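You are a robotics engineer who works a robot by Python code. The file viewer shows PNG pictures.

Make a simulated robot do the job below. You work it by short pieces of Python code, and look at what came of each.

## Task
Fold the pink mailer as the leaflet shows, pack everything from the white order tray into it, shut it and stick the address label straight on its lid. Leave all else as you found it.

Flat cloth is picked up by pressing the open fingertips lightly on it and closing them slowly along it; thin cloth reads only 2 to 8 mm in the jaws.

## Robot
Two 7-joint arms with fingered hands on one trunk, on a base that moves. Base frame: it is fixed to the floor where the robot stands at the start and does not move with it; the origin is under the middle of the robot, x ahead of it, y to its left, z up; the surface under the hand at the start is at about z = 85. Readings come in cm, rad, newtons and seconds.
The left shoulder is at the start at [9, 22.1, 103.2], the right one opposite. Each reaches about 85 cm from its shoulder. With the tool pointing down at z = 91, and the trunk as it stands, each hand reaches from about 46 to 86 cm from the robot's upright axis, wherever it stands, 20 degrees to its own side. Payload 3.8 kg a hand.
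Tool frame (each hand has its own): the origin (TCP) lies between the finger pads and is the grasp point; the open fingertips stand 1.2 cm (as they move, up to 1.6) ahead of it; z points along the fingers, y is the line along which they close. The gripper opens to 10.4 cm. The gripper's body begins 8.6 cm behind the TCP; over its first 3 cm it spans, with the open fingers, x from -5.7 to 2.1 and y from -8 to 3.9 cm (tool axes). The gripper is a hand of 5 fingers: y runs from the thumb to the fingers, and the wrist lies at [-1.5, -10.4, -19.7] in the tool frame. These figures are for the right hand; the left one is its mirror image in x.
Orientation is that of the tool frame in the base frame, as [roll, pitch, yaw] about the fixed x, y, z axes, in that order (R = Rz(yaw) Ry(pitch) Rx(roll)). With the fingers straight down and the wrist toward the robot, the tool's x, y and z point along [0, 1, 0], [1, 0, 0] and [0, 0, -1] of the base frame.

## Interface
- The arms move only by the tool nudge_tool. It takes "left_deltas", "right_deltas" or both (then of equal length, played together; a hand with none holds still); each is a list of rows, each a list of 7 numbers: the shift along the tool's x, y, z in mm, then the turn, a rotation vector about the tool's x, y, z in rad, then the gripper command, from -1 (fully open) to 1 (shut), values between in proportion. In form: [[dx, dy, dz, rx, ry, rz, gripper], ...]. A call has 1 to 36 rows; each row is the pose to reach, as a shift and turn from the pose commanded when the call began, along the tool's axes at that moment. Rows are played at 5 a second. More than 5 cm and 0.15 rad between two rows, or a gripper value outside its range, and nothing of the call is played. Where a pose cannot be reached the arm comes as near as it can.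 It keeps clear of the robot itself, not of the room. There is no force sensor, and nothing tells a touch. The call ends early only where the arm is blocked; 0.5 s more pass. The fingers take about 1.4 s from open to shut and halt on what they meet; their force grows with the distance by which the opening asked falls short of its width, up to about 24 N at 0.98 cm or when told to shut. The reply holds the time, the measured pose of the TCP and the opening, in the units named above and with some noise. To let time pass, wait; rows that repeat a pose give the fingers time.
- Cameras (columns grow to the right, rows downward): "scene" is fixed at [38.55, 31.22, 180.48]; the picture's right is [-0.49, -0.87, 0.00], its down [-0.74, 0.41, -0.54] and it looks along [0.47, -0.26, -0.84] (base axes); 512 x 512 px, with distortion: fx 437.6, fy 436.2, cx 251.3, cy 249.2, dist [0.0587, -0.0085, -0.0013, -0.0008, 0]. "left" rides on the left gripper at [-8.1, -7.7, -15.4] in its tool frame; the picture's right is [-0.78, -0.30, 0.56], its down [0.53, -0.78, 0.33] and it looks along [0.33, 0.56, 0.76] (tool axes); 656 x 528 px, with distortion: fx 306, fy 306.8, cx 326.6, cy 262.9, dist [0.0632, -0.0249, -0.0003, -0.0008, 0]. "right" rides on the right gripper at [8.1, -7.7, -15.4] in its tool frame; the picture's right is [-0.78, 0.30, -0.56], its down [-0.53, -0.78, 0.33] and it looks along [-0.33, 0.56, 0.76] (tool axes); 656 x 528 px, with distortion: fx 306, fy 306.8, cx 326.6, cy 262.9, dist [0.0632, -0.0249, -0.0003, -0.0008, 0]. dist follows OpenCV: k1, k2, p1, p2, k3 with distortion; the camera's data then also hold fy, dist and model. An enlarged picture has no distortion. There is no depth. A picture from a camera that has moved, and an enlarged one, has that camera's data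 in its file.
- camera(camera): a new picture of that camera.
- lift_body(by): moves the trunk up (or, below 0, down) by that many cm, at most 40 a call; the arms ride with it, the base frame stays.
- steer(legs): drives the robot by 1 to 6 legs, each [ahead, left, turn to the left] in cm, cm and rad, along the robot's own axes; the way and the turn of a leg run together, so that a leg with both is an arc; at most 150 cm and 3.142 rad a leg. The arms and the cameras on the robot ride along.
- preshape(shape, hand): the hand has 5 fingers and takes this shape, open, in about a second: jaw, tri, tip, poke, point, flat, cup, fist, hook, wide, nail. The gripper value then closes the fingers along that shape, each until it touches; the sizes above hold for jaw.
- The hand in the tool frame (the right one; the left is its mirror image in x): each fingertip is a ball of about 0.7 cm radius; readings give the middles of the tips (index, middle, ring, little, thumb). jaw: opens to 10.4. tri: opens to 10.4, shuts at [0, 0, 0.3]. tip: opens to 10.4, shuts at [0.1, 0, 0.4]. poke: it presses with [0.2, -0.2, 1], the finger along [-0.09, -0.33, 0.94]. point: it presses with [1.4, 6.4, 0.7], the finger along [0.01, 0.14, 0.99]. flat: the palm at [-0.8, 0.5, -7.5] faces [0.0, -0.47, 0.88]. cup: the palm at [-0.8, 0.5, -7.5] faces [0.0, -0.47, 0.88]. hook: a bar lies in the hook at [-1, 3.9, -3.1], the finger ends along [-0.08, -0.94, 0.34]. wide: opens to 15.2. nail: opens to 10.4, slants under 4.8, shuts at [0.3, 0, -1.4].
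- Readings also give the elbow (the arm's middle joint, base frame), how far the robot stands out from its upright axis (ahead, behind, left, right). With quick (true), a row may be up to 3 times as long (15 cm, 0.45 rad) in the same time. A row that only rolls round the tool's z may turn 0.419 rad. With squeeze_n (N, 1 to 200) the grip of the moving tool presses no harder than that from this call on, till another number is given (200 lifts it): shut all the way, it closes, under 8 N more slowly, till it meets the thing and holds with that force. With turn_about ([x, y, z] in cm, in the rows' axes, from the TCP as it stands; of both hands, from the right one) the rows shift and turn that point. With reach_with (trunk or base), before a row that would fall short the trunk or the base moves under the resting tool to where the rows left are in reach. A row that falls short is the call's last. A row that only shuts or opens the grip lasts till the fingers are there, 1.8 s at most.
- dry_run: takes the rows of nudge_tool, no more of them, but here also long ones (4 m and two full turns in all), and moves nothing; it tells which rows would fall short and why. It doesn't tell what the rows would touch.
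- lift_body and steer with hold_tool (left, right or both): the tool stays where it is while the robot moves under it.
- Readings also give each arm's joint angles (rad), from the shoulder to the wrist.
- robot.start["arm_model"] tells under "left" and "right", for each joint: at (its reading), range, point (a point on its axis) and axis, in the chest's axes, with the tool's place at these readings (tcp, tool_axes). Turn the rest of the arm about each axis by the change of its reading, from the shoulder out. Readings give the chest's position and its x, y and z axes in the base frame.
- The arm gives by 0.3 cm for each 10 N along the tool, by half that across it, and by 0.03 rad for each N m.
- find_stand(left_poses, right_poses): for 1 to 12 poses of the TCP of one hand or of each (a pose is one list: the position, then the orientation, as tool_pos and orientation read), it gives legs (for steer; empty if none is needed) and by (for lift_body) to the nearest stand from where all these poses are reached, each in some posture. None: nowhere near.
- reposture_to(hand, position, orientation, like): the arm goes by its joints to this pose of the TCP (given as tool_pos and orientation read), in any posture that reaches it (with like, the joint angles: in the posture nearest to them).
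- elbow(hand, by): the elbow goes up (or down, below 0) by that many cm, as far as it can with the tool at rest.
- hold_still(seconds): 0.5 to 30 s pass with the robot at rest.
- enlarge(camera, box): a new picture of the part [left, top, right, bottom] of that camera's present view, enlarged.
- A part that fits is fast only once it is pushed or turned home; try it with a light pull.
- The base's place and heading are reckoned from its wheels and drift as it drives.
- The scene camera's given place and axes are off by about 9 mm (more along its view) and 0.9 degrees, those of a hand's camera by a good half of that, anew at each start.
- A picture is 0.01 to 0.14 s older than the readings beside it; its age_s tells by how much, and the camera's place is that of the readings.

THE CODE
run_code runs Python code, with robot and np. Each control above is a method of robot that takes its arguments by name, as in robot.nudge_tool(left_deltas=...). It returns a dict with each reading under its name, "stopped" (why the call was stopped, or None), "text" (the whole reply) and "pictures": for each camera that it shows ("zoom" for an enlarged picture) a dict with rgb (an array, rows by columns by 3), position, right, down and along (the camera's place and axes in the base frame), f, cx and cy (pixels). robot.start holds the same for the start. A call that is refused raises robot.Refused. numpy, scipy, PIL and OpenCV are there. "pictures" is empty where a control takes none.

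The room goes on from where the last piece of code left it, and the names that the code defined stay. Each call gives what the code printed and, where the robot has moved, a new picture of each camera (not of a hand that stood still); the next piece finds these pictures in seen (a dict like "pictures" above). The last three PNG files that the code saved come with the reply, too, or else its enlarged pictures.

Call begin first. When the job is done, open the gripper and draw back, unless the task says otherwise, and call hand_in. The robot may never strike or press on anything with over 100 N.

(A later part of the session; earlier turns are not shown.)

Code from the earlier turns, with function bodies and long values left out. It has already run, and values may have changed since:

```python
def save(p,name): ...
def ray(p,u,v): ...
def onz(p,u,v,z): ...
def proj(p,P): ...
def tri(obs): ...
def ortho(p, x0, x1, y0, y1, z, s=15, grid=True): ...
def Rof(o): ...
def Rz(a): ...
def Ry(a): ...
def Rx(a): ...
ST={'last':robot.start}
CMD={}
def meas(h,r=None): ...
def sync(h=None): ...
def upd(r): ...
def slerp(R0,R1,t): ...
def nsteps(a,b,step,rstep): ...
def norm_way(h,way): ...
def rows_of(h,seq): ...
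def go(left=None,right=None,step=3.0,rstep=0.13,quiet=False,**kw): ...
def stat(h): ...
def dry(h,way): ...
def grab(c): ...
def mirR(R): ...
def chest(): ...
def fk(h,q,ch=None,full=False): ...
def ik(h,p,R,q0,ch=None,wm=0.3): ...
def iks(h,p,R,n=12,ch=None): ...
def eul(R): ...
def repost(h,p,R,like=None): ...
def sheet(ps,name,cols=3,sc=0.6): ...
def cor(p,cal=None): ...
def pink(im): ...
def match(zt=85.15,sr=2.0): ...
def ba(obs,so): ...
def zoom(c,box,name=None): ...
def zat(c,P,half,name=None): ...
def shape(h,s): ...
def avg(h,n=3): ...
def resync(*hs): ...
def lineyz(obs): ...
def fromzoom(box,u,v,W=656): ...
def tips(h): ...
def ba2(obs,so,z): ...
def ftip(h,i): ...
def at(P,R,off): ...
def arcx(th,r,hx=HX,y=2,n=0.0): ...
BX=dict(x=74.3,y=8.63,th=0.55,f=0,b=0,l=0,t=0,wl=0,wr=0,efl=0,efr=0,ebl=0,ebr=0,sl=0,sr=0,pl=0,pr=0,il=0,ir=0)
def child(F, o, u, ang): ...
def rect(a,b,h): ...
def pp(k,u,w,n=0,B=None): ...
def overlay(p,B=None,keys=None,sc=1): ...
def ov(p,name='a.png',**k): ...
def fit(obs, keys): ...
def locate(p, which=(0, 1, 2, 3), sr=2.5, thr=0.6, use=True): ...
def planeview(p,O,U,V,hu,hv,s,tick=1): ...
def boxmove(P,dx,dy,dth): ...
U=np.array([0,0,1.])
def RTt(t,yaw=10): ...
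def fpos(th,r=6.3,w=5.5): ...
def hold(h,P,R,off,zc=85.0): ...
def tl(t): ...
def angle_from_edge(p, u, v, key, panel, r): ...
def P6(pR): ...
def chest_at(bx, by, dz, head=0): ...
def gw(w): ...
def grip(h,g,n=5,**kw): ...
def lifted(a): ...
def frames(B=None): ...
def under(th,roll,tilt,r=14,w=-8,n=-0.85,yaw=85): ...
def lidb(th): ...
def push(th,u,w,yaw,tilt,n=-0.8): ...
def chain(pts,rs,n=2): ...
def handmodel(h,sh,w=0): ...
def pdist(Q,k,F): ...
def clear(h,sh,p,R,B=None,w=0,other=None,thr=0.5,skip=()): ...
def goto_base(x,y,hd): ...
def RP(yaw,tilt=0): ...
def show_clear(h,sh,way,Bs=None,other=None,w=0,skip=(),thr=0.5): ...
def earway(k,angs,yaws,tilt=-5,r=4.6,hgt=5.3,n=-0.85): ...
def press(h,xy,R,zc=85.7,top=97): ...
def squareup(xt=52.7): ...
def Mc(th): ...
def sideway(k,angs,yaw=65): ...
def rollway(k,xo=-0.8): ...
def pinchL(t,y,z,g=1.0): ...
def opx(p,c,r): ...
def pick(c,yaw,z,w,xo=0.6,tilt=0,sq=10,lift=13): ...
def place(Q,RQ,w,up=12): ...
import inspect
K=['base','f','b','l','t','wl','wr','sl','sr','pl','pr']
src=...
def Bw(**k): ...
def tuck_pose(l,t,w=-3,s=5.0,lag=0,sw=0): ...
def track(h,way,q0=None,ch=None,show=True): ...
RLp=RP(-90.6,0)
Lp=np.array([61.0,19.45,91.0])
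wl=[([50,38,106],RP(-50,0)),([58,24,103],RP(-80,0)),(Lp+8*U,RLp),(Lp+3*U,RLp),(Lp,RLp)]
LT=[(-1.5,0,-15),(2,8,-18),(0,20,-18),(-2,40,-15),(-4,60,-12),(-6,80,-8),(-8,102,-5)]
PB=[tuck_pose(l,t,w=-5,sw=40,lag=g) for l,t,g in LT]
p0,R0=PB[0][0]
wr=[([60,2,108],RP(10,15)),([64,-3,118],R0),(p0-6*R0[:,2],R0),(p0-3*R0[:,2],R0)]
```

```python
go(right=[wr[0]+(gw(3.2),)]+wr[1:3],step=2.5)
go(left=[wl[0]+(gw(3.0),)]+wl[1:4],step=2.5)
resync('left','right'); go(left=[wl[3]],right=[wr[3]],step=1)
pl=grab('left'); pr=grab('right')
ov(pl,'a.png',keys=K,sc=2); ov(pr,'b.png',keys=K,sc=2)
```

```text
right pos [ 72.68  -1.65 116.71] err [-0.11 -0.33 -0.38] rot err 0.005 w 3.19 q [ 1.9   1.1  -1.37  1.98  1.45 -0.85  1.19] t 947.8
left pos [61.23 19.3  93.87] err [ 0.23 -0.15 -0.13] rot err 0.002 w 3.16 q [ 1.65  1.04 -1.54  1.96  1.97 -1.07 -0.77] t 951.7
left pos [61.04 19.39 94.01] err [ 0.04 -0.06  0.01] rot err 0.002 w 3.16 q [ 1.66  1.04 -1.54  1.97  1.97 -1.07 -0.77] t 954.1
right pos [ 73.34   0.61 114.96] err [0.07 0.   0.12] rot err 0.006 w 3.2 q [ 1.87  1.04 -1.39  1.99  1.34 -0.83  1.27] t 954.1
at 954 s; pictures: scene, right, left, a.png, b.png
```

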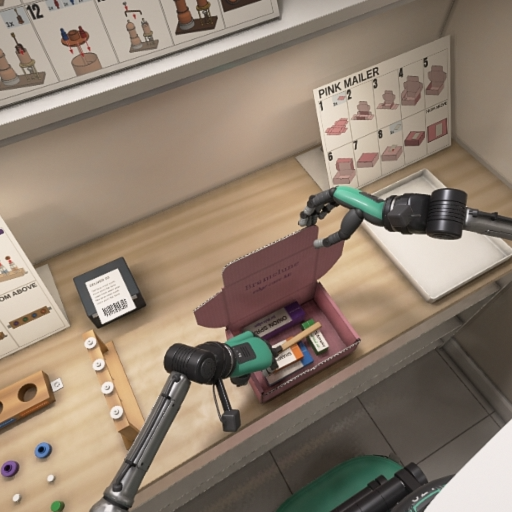

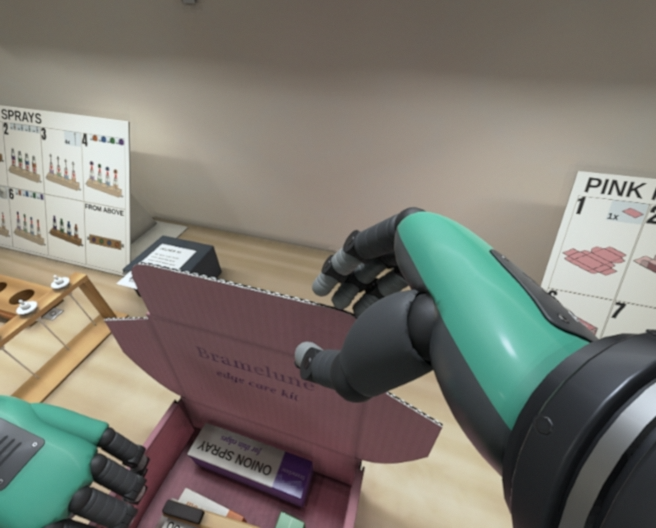

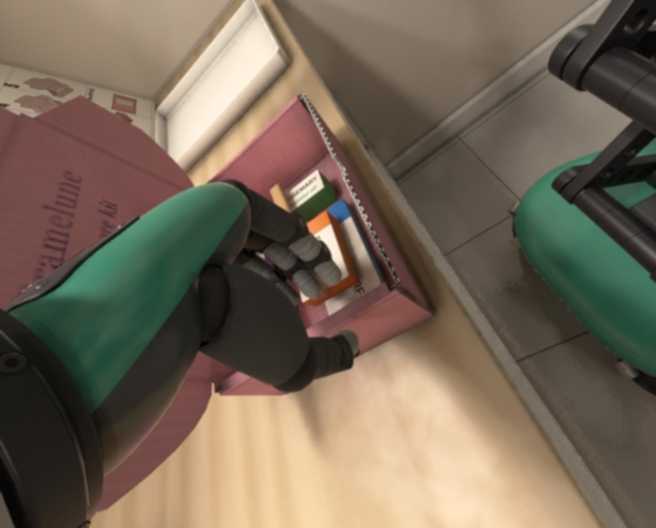

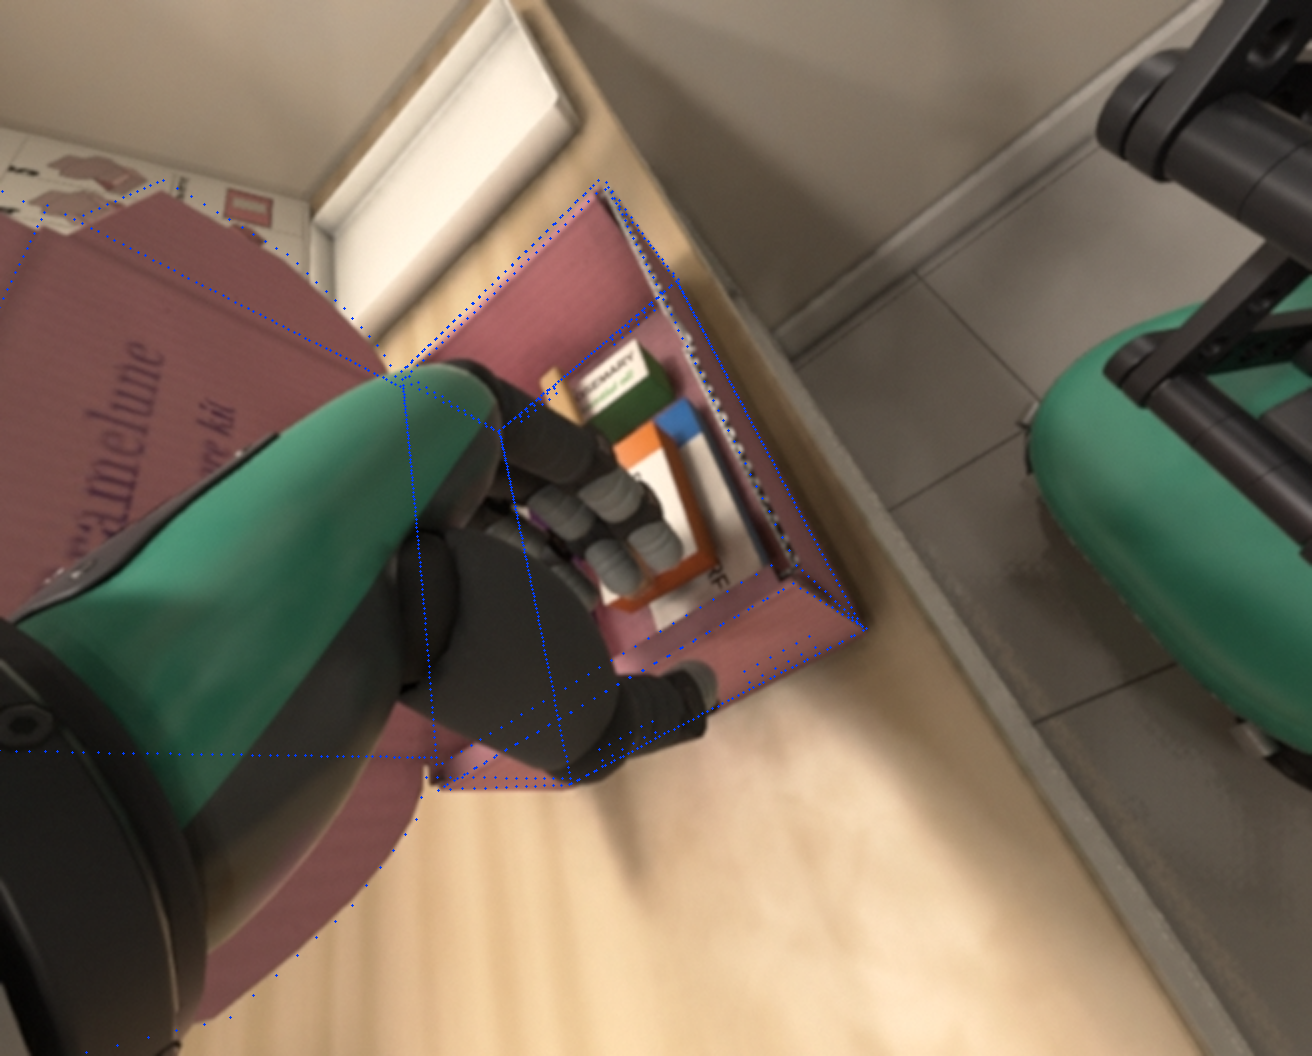

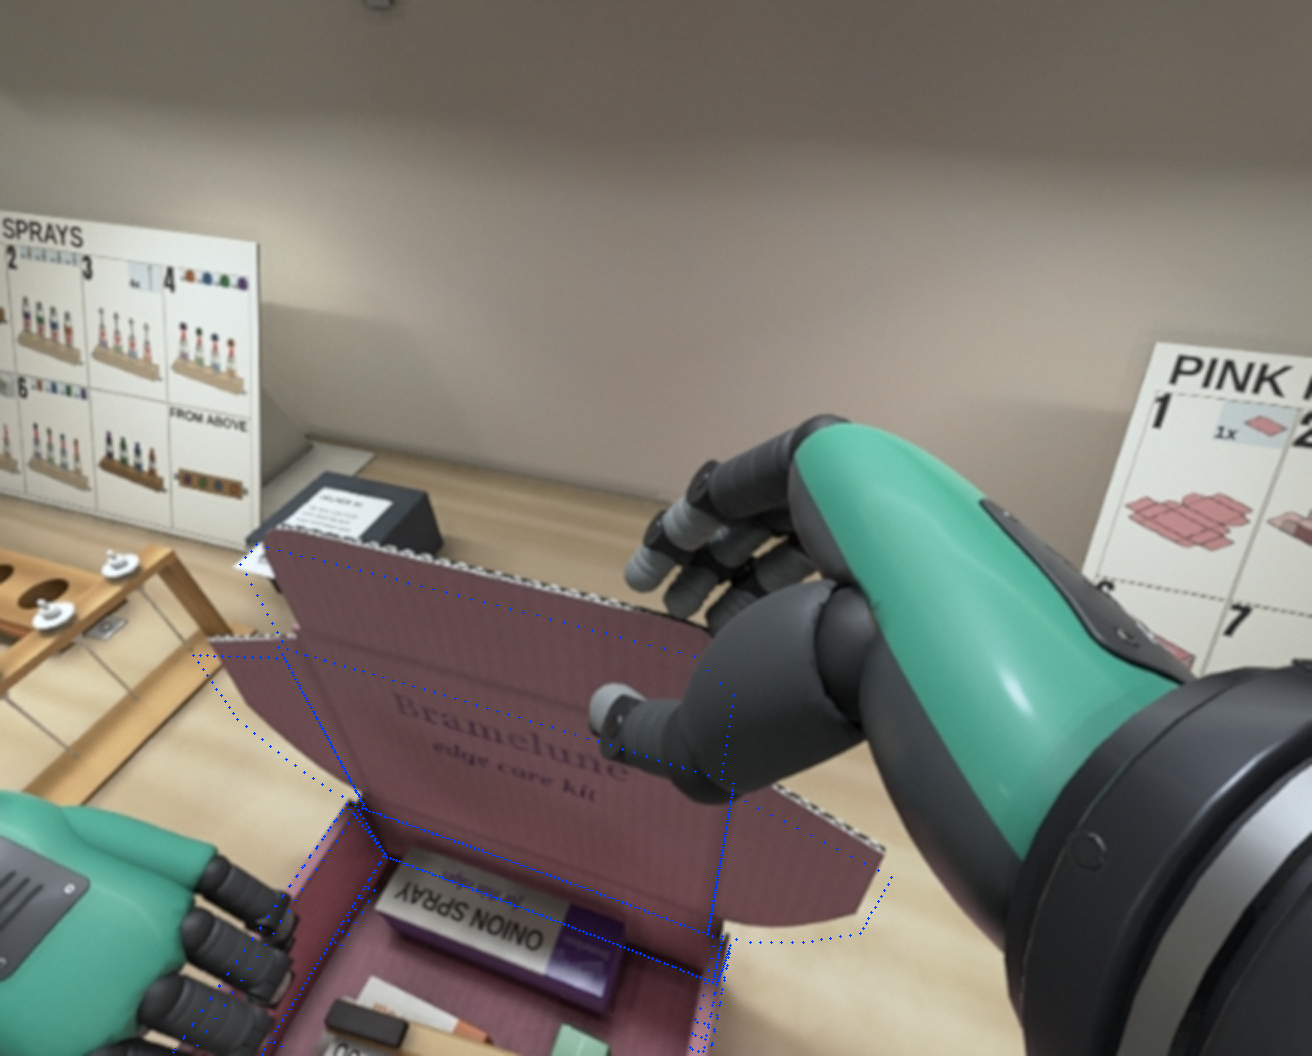

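```python
def h2(p,u,v,*a): return (p,(u+.5)/2-.5,(v+.5)/2-.5)+a
obs=[h2(pr,297,632,'l',15,10.77),h2(pr,210,640,'wl',6.5,-12),h2(pr,883,851,'wr',6.5,12),h2(pr,857,910,'wr',6.5,6.4),
h2(pl,163,192,'wr',6.5,12),h2(pl,864,626,'base',-7.63,11.77),h2(pl,602,192,'f',7.33,11.53),h2(pl,66,236,'l',15,-10.77),h2(pr,351,803,'sl',7.4,-7.75)]
print(pp('f',7.33,11.53),pp('sl',7.4,-7.75))
fit(obs,['x','y','th','l'])
ov(pl,'a.png',keys=K,sc=2); ov(pr,'b.png',keys=K,sc=2)
```

```text
[56.58 -3.6  92.42] [72.63 19.8  92.5 ]
{'x': 64.87, 'y': 7.87, 'th': -0.41, 'l': -5.39} res [ -1.   -1.2  -1.3   1.1   3.4   0.2   1.2   3.8  -4.2   1.9  -1.3   2.4   0.7  -3.9 -14.6  -3.8  -2.4  -0. ]
at 954 s; pictures: a.png, b.png
```

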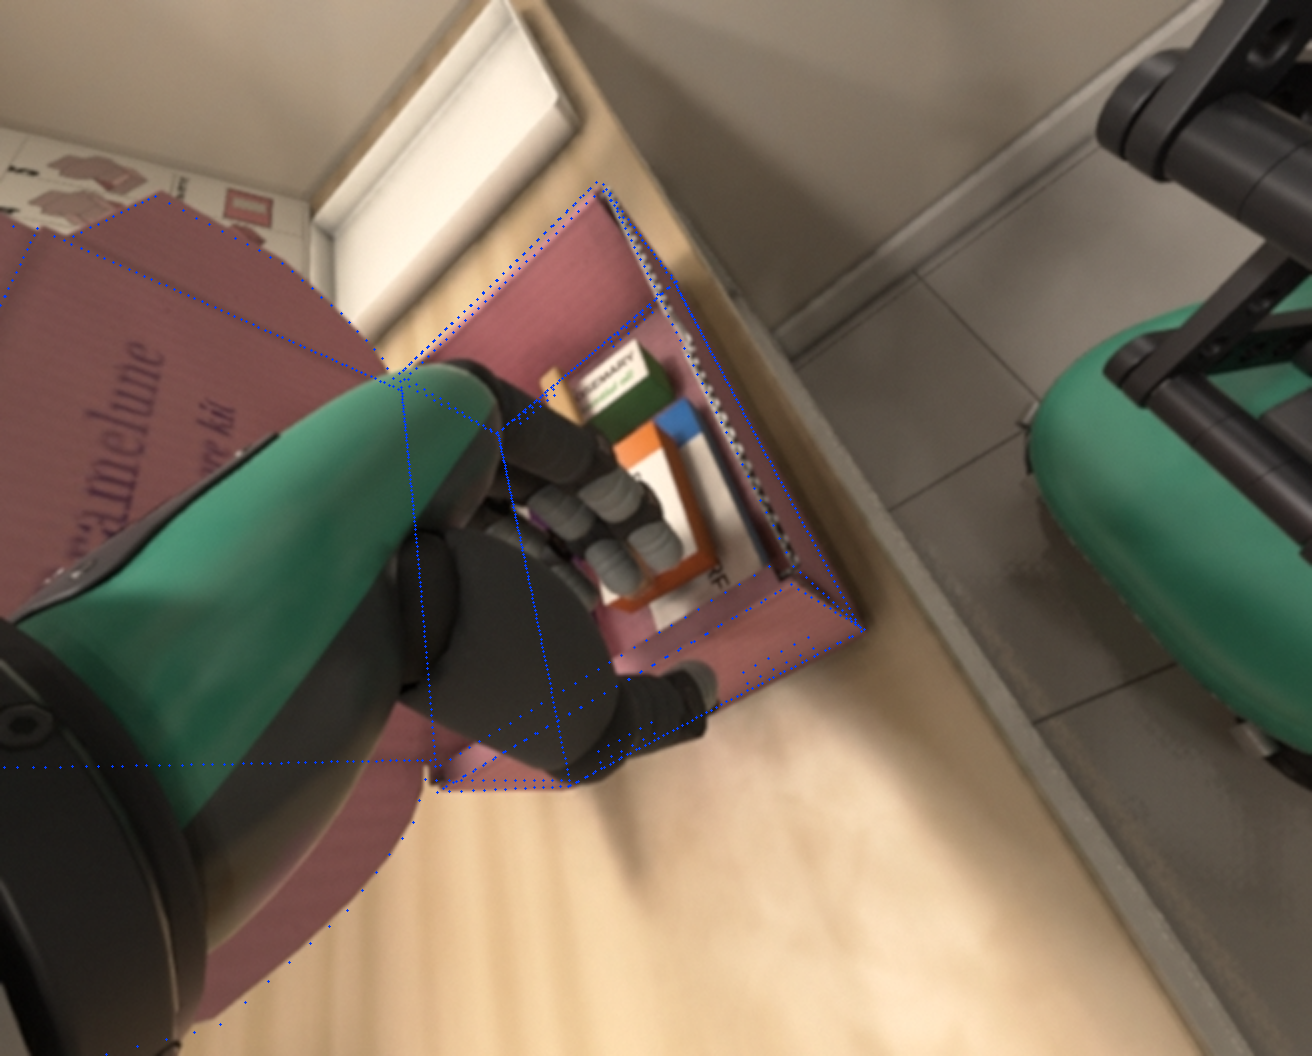

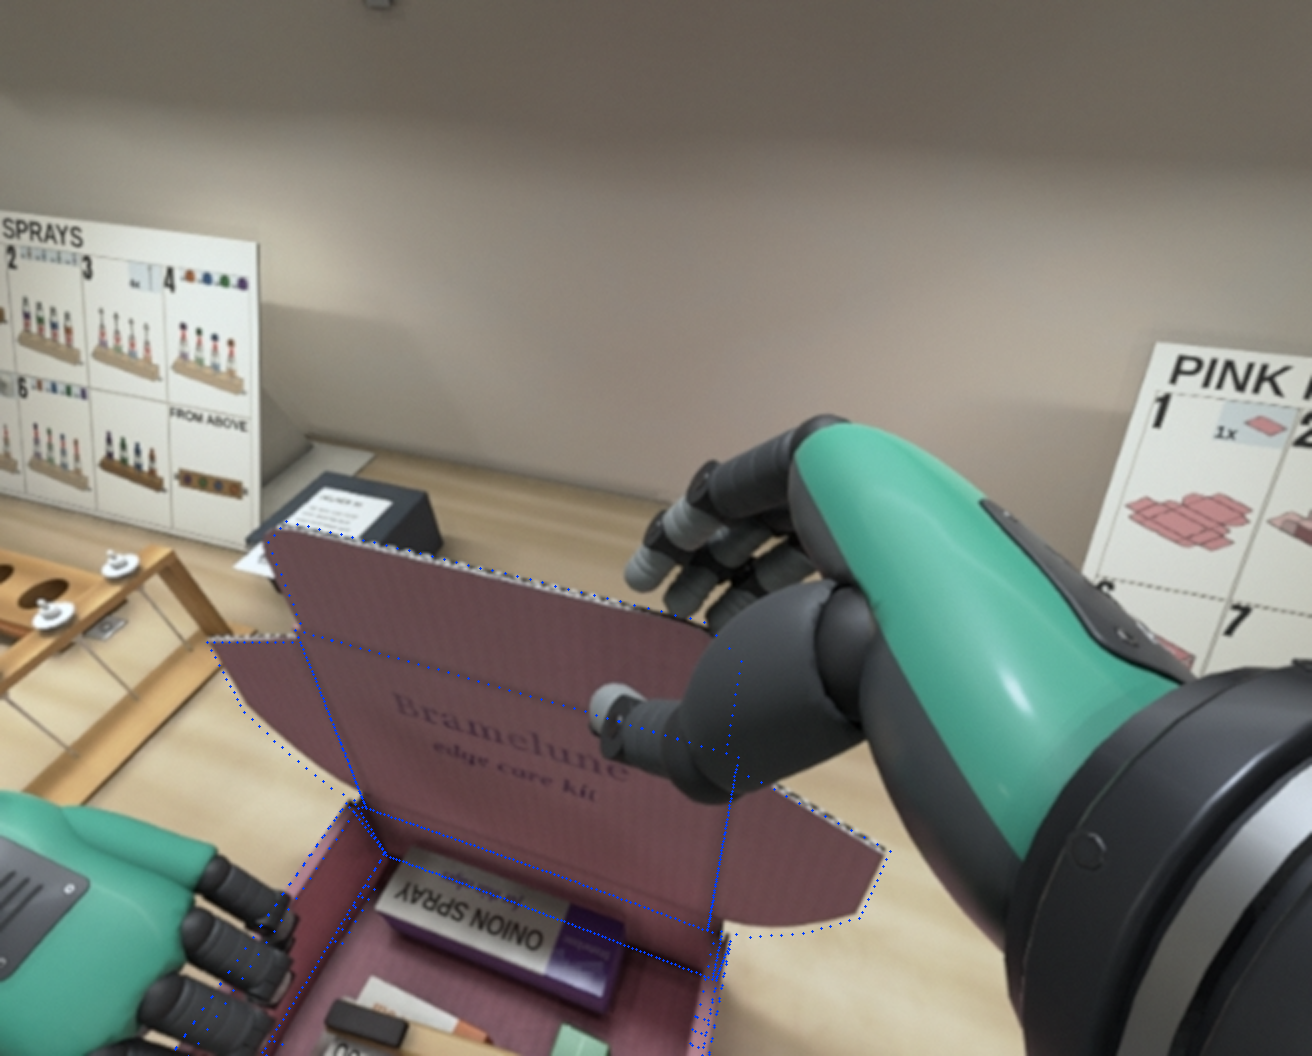

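```python
p,Rr=CMD['right']; go(right=[(p+[0,0,1.5],Rr)],quiet=True)
RLp=RP(-90.4,0); Lp=np.array([61.0,19.45,91.0])
go(left=[(Lp,RLp)],step=1); grip('left',1,n=7,squeeze_n=200)
go(left=[(Lp-0.4*U,RLp)],step=0.3)
LT=[(-5.4,0,-15),(3,6,-18),(1,20,-18),(-2,40,-15),(-5,60,-12),(-8,80,-8),(-10,102,-5)]
PB=[tuck_pose(l,t,w=-5,sw=40,lag=g) for l,t,g in LT]
p0,R0=PB[0][0]
go(right=[(p0-4.5*R0[:,2],R0),(p0,R0)],step=1.2)
pr=grab('right'); ov(pr,'b.png',keys=K,sc=2)
```

```text
left pos [60.94 19.54 91.02] err [-0.06  0.09  0.02] rot err 0.004 w 3.16 q [ 1.59  1.04 -1.56  1.96  1.93 -1.02 -0.8 ] t 956.0
left width 0.07 [[-0.5, 0.56, 0.39], [1.11, 0.65, 0.33], [2.7, 0.7, -0.02], [4.3, 0.59, -1.16], [0.0, -1.26, 0.29]]
left pos [60.95 19.51 90.99] err [-0.05  0.06  0.39] rot err 0.007 w 0.07 q [ 1.59  1.04 -1.55  1.96  1.93 -1.02 -0.8 ] t 959.9
right pos [ 75.43   2.72 112.62] err [0.18 0.14 0.16] rot err 0.012 w 3.2 q [ 1.83  0.94 -1.42  1.87  1.35 -0.81  1.26] t 961.5
at 962 s; pictures: scene, right, left, b.png
```

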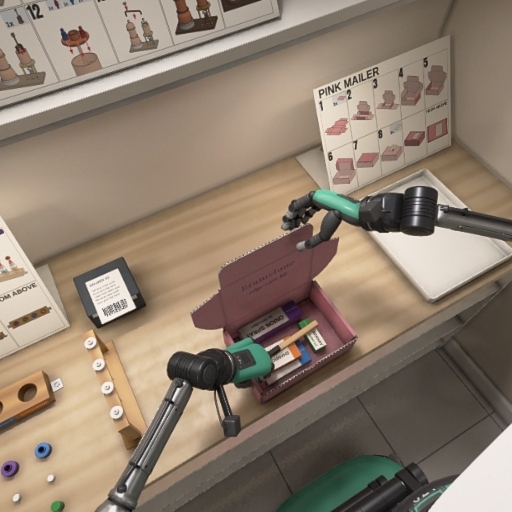

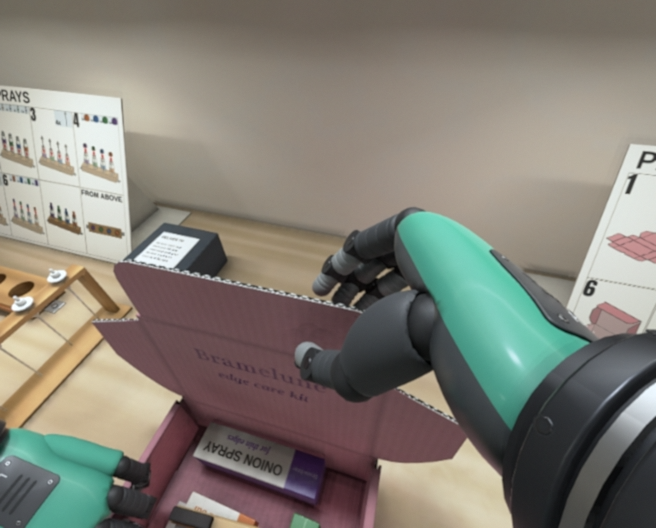

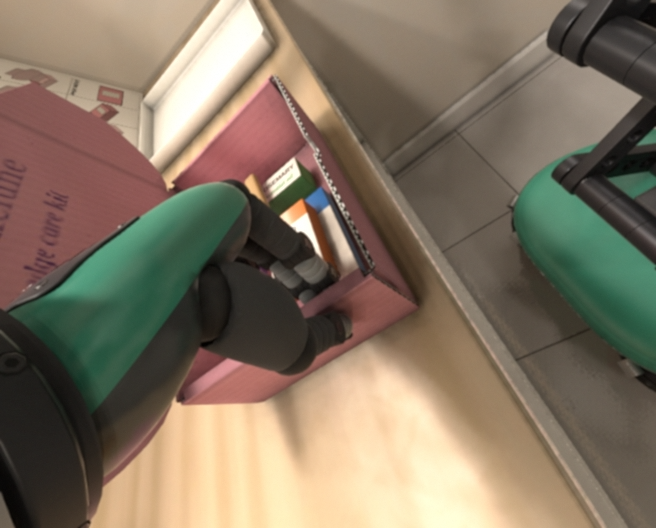

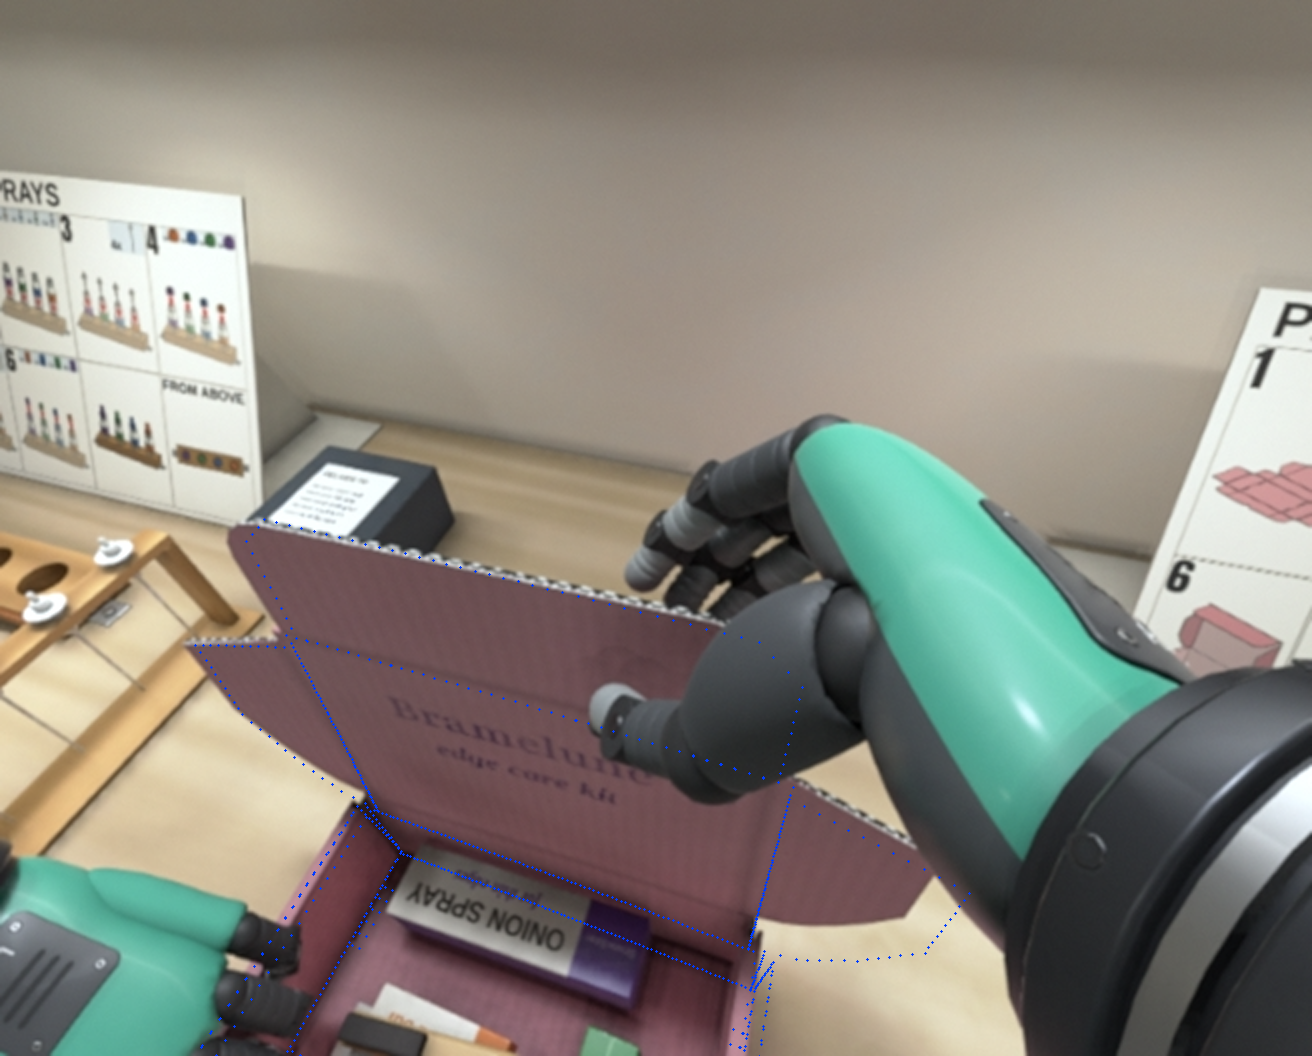

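```python
z1=zat('left',[61,19.4,91],90); z2=zat('scene',[62,15,90],50); z3=zat('left',[58,0,88],90)
sheet([z1,z2,overlay(z3,keys=K)],'a.png',3,0.9); print(ST['last']['left_fingertips'])
```

```text
[[-0.5, 0.56, 0.39], [1.03, 0.69, 0.44], [2.7, 0.7, -0.02], [4.3, 0.59, -1.16], [0.0, -1.26, 0.29]]
at 962 s; pictures: a.png
```

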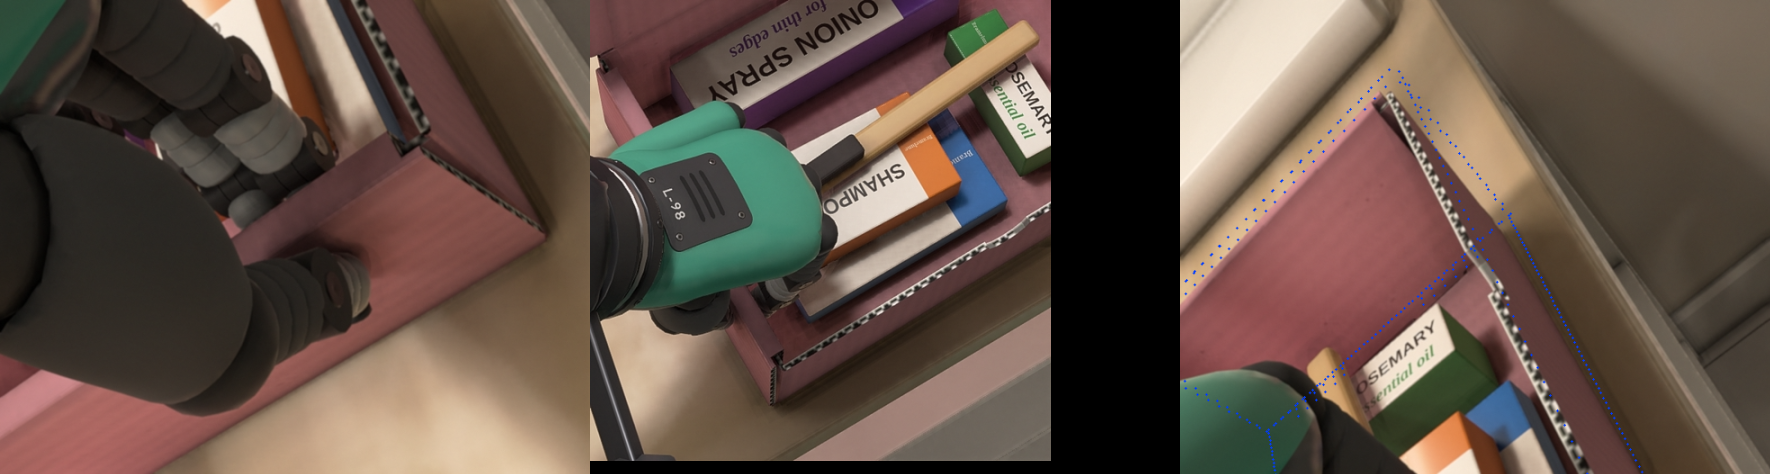

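```python
print(pp('sr',7.4,7.75))
obs=[h2(pr,279,632,'l',15,10.77),h2(pr,186,644,'wl',6.5,-12),h2(pr,905,915,'wr',6.5,6.4),h2(pr,759,932,'sr',7.4,7.75),h2(pr,357,803,'sl',7.4,-7.75),
(z3,233,105.5,'f',7.33,11.53),(z1,545/.9,236/.9,'base',-7.63,11.77)]
B0=dict(BX); fit(obs,['x','y','th','l']); BX.update(B0); fit(obs,['x','y','th','l','ro','z'])
pl=grab('left'); ov(pl,'a.png',keys=K,sc=2); ov(pr,'b.png',keys=K,sc=2)
```

```text
[72.53 -4.21 92.5 ]
{'x': 65.17, 'y': 8.44, 'th': 1.58, 'l': -6.85} res [-2.4 -3.6 -2.7 -1.8 -1.6 -0.1 -0.3  3.1 -6.7  0.5 -3.9 -6.  -2.7  1.2]
{'x': 65.24, 'y': 8.24, 'th': 1.59, 'l': -6.66, 'ro': -0.74, 'z': -0.41} res [-0.1 -0.4  1.   1.6 -1.7 -0.1  0.7  3.3 -3.6  2.1 -0.6  0.4 -1.3  0.3]
at 962 s; pictures: a.png, b.png
```

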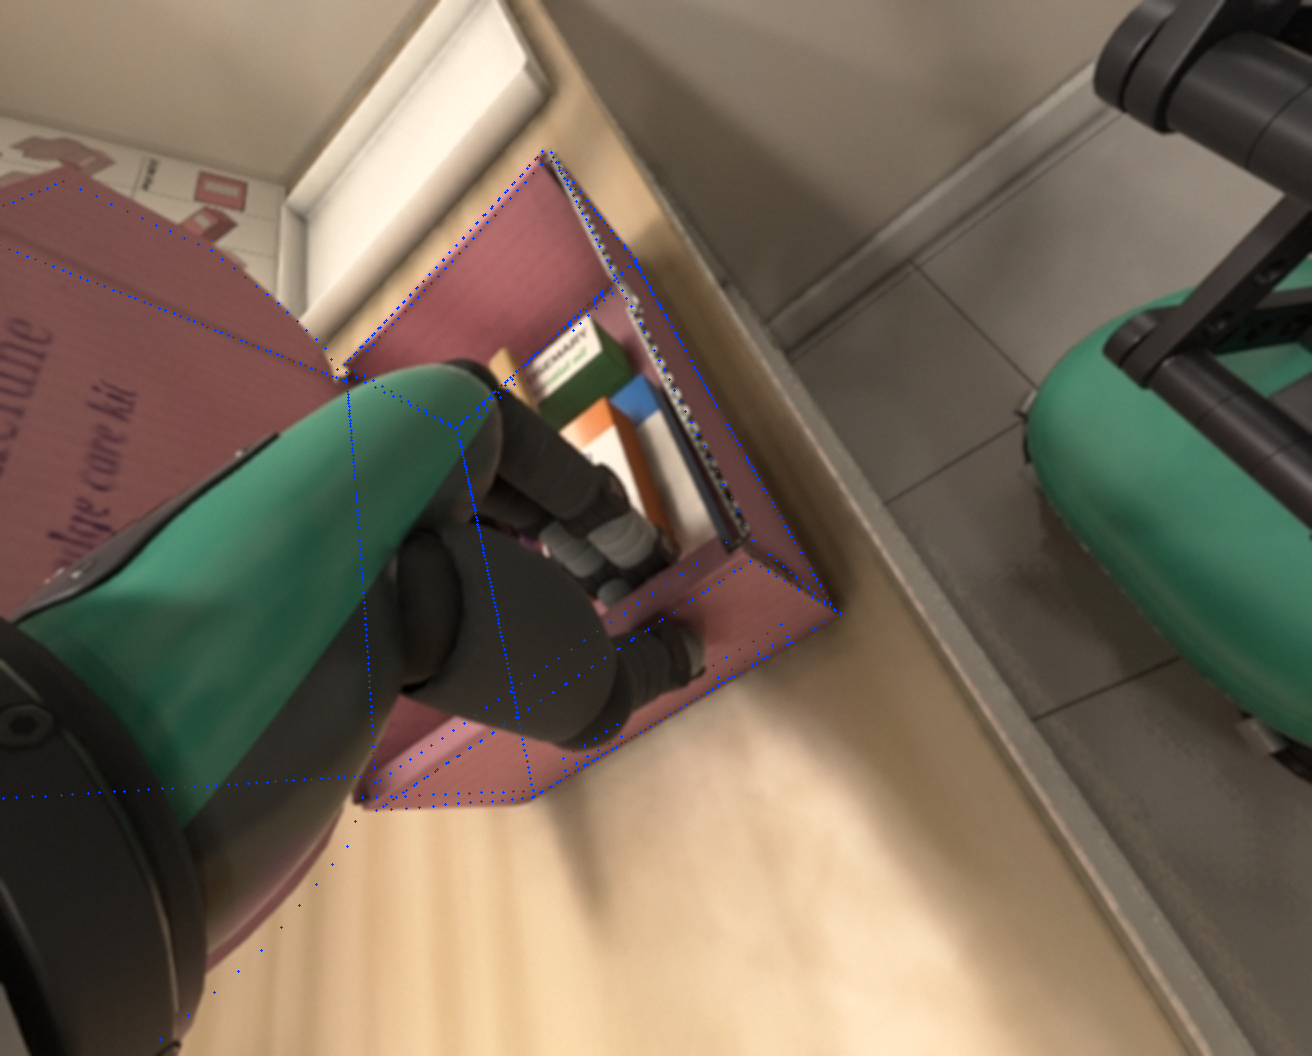

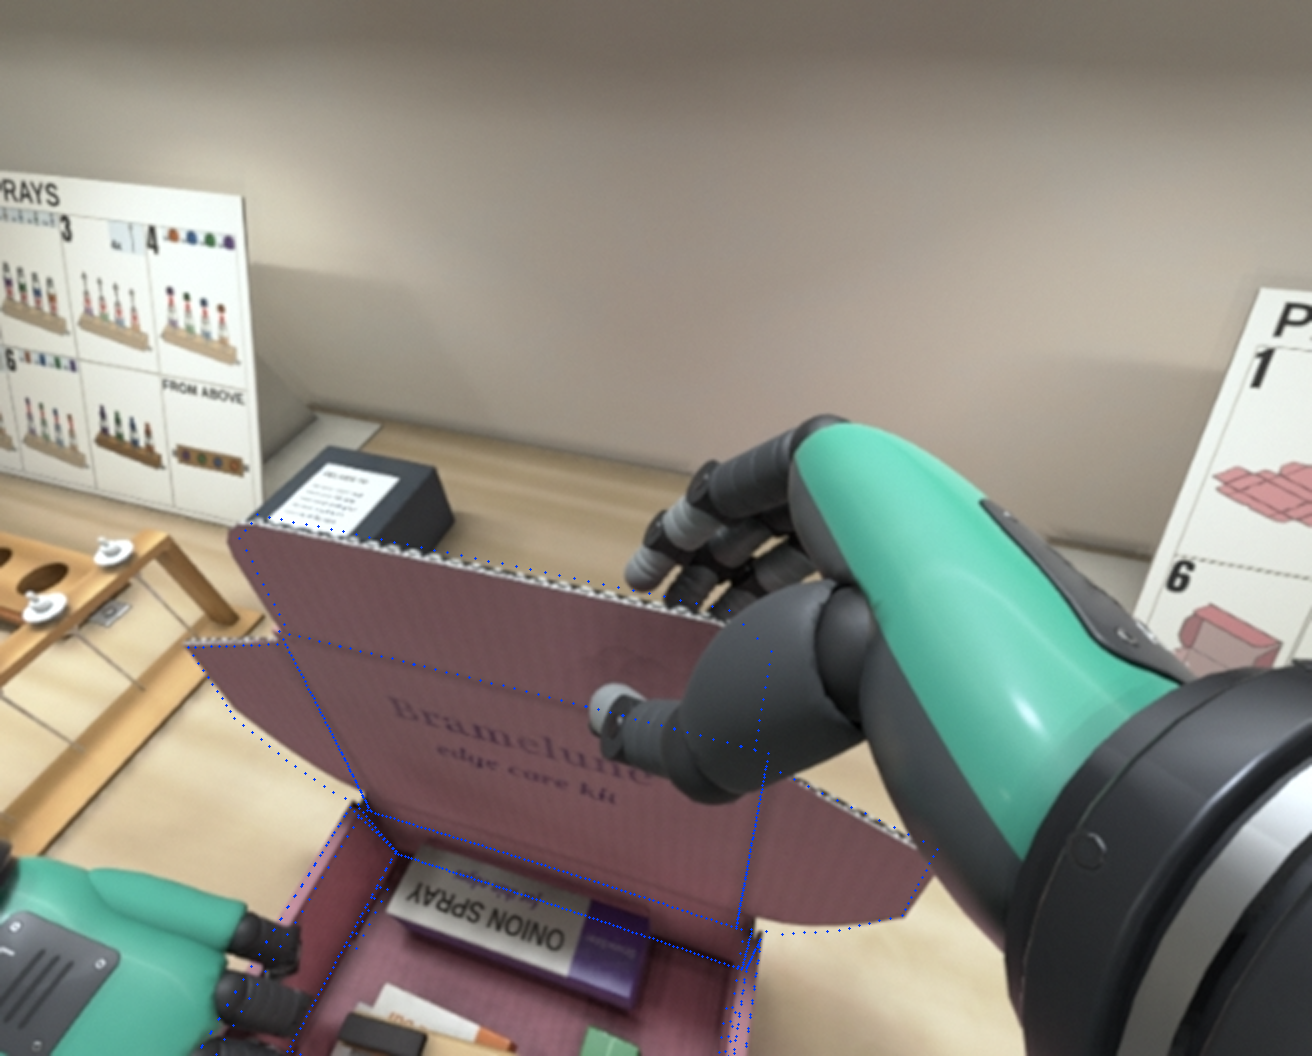

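```python
BX.update(x=65.2,y=8.35,th=1.6,l=-6,ro=0,z=0)
LT=[(-6,0,-15),(3,6,-18),(1,20,-18),(-2,40,-15),(-5,60,-12),(-8,80,-8),(-10,102,-5)]
PB=[tuck_pose(l,t,w=-5.2,s=4.8,sw=40,lag=g) for l,t,g in LT]
go(right=[PB[0][0]],step=0.7); grip('right',1,n=7,squeeze_n=200)
go(right=[x[0] for x in PB[1:4]],step=0.7,rstep=0.07)
pl=grab('left'); zs=zat('scene',[70,8,102],90); pr=grab('right')
sheet([overlay(p,PB[3][1],keys=['l','t','wl','wr','f']) for p in (pl,zs,pr)],'a.png',3,0.9)
```

```text
right pos [ 76.11   3.39 112.57] err [0.16 0.17 0.33] rot err 0.008 w 3.2 q [ 1.82  0.9  -1.42  1.81  1.41 -0.81  1.19] t 962.6
right width 0.0 [[0.6, 0.52, 0.39], [-1.0, 0.37, 0.26], [-2.7, 0.04, 0.09], [-4.19, 0.24, -1.17], [0.05, -0.82, 0.26]]
right pos [ 71.14   3.16 112.12] err [-0.11  0.07  0.74] rot err 0.009 w 0.0 q [ 1.31  1.14 -1.22  2.28 -0.14 -0.52  1.95] t 969.4
at 969 s; pictures: scene, right, a.png
```

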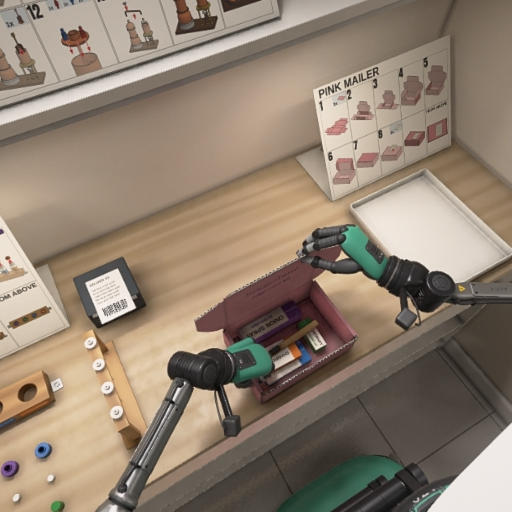

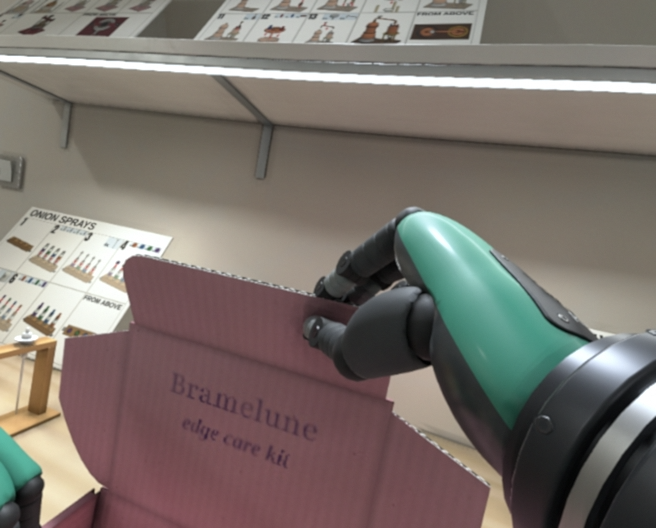

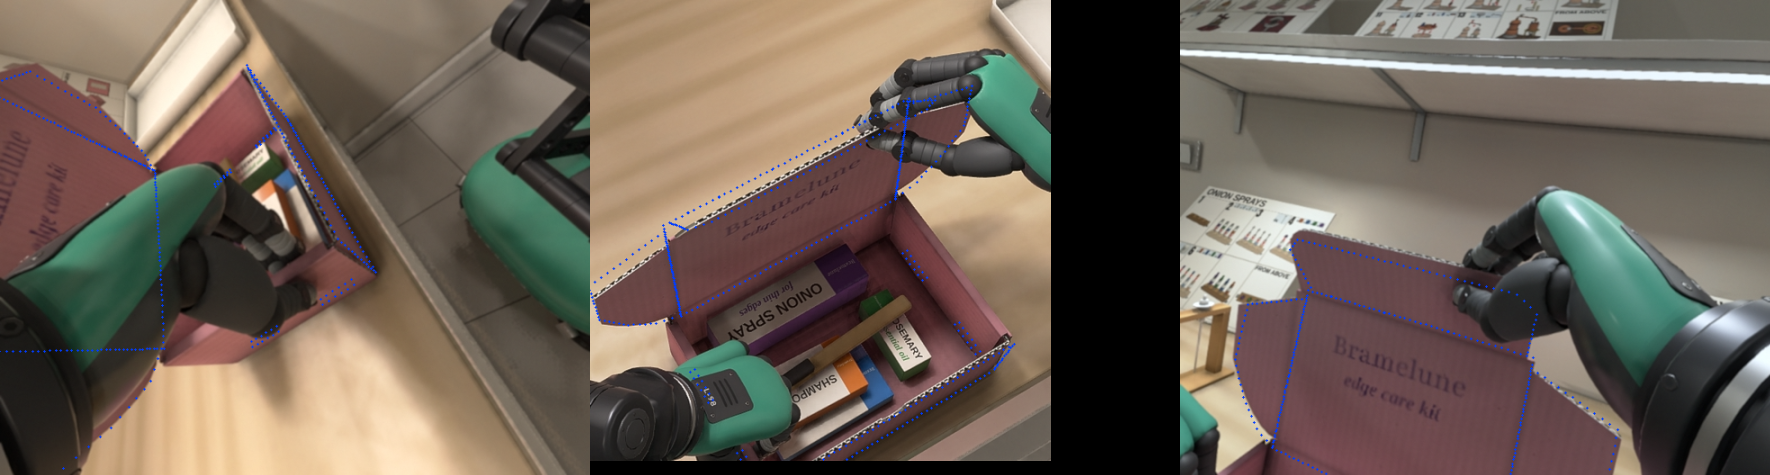

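```python
go(right=[x[0] for x in PB[4:6]],step=0.7,rstep=0.07)
pl=grab('left'); zs=zat('scene',[70,8,102],90); pr=grab('right')
sheet([overlay(p,PB[5][1],keys=['l','t','wl','wr','f']) for p in (zs,pr)],'a.png',2,1.2); stat('left')
```

```text
right pos [ 71.1    3.17 109.4 ] err [0.04 0.08 0.56] rot err 0.015 w 0.0 q [ 0.84  1.01 -1.02  2.14 -1.47 -0.55  2.62] t 971.5
left pos [60.97 19.57 91.02] err [-0.03  0.12  0.42] rot err 0.008 w 0.03 q [ 1.59  1.04 -1.55  1.96  1.93 -1.02 -0.8 ] t 971.5
at 972 s; pictures: scene, right, a.png
```

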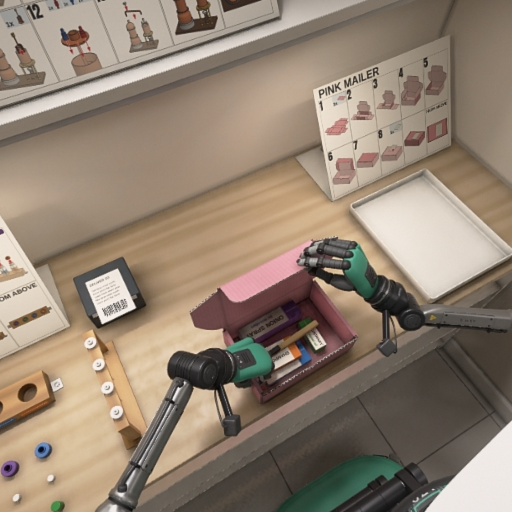

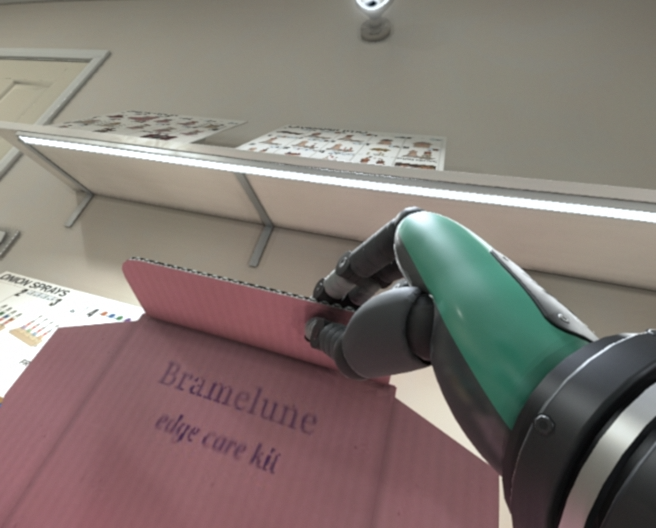

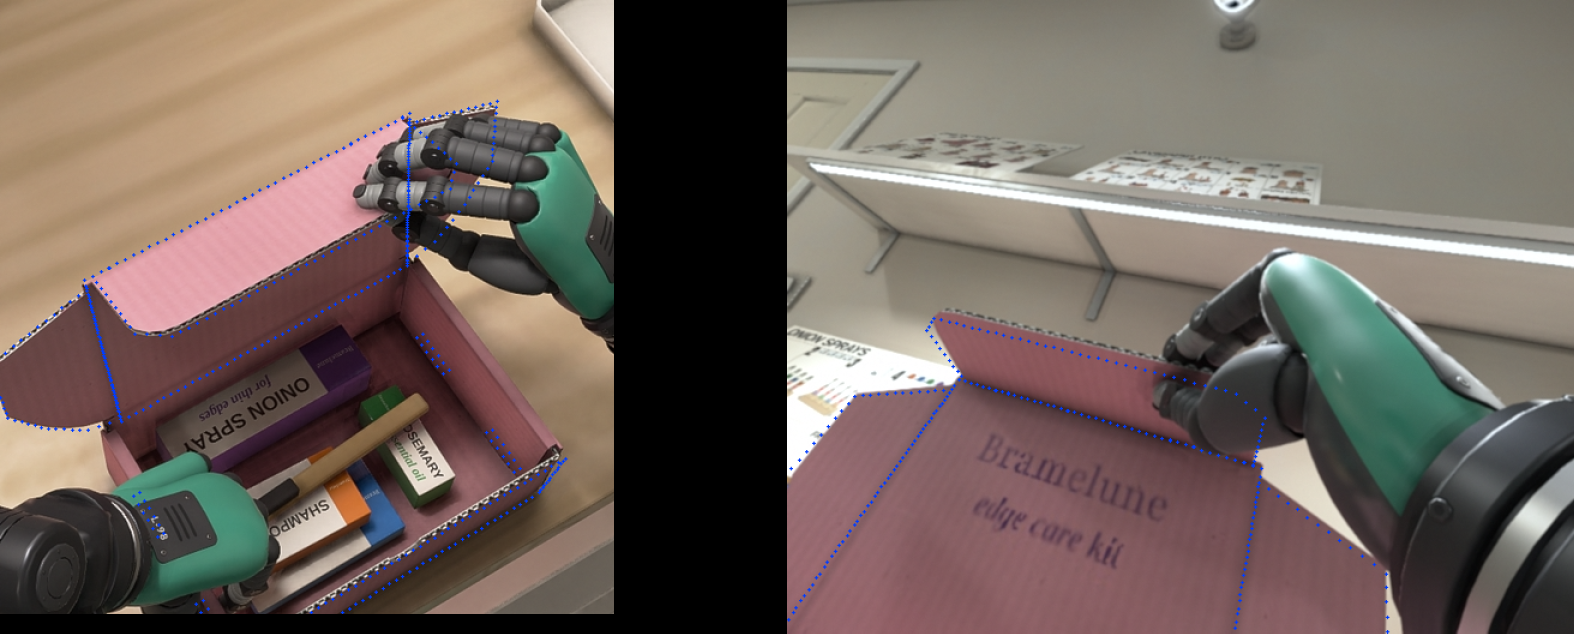

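```python
P1,B1=tuck_pose(-10,106,w=-5.2,s=4.8,sw=40,lag=0)
P2,B2=tuck_pose(-6,66,w=-5.2,s=4.8,sw=40,lag=-5)
print(dry('right',[P1,P2]).split('\n')[0])
go(right=[P1],step=0.7,rstep=0.07)
zs=zat('scene',[70,8,102],90); pr=grab('right')
sheet([overlay(p,B1,keys=['l','t','wl','wr','f']) for p in (zs,pr)],'a.png',2,1.2)
```

```text
every row is in reach
right pos [ 71.39   3.16 107.4 ] err [0.09 0.07 0.72] rot err 0.018 w 0.0 q [ 0.85  0.92 -1.13  1.92 -1.99 -0.81  2.89] t 972.8
at 973 s; pictures: scene, right, a.png
```

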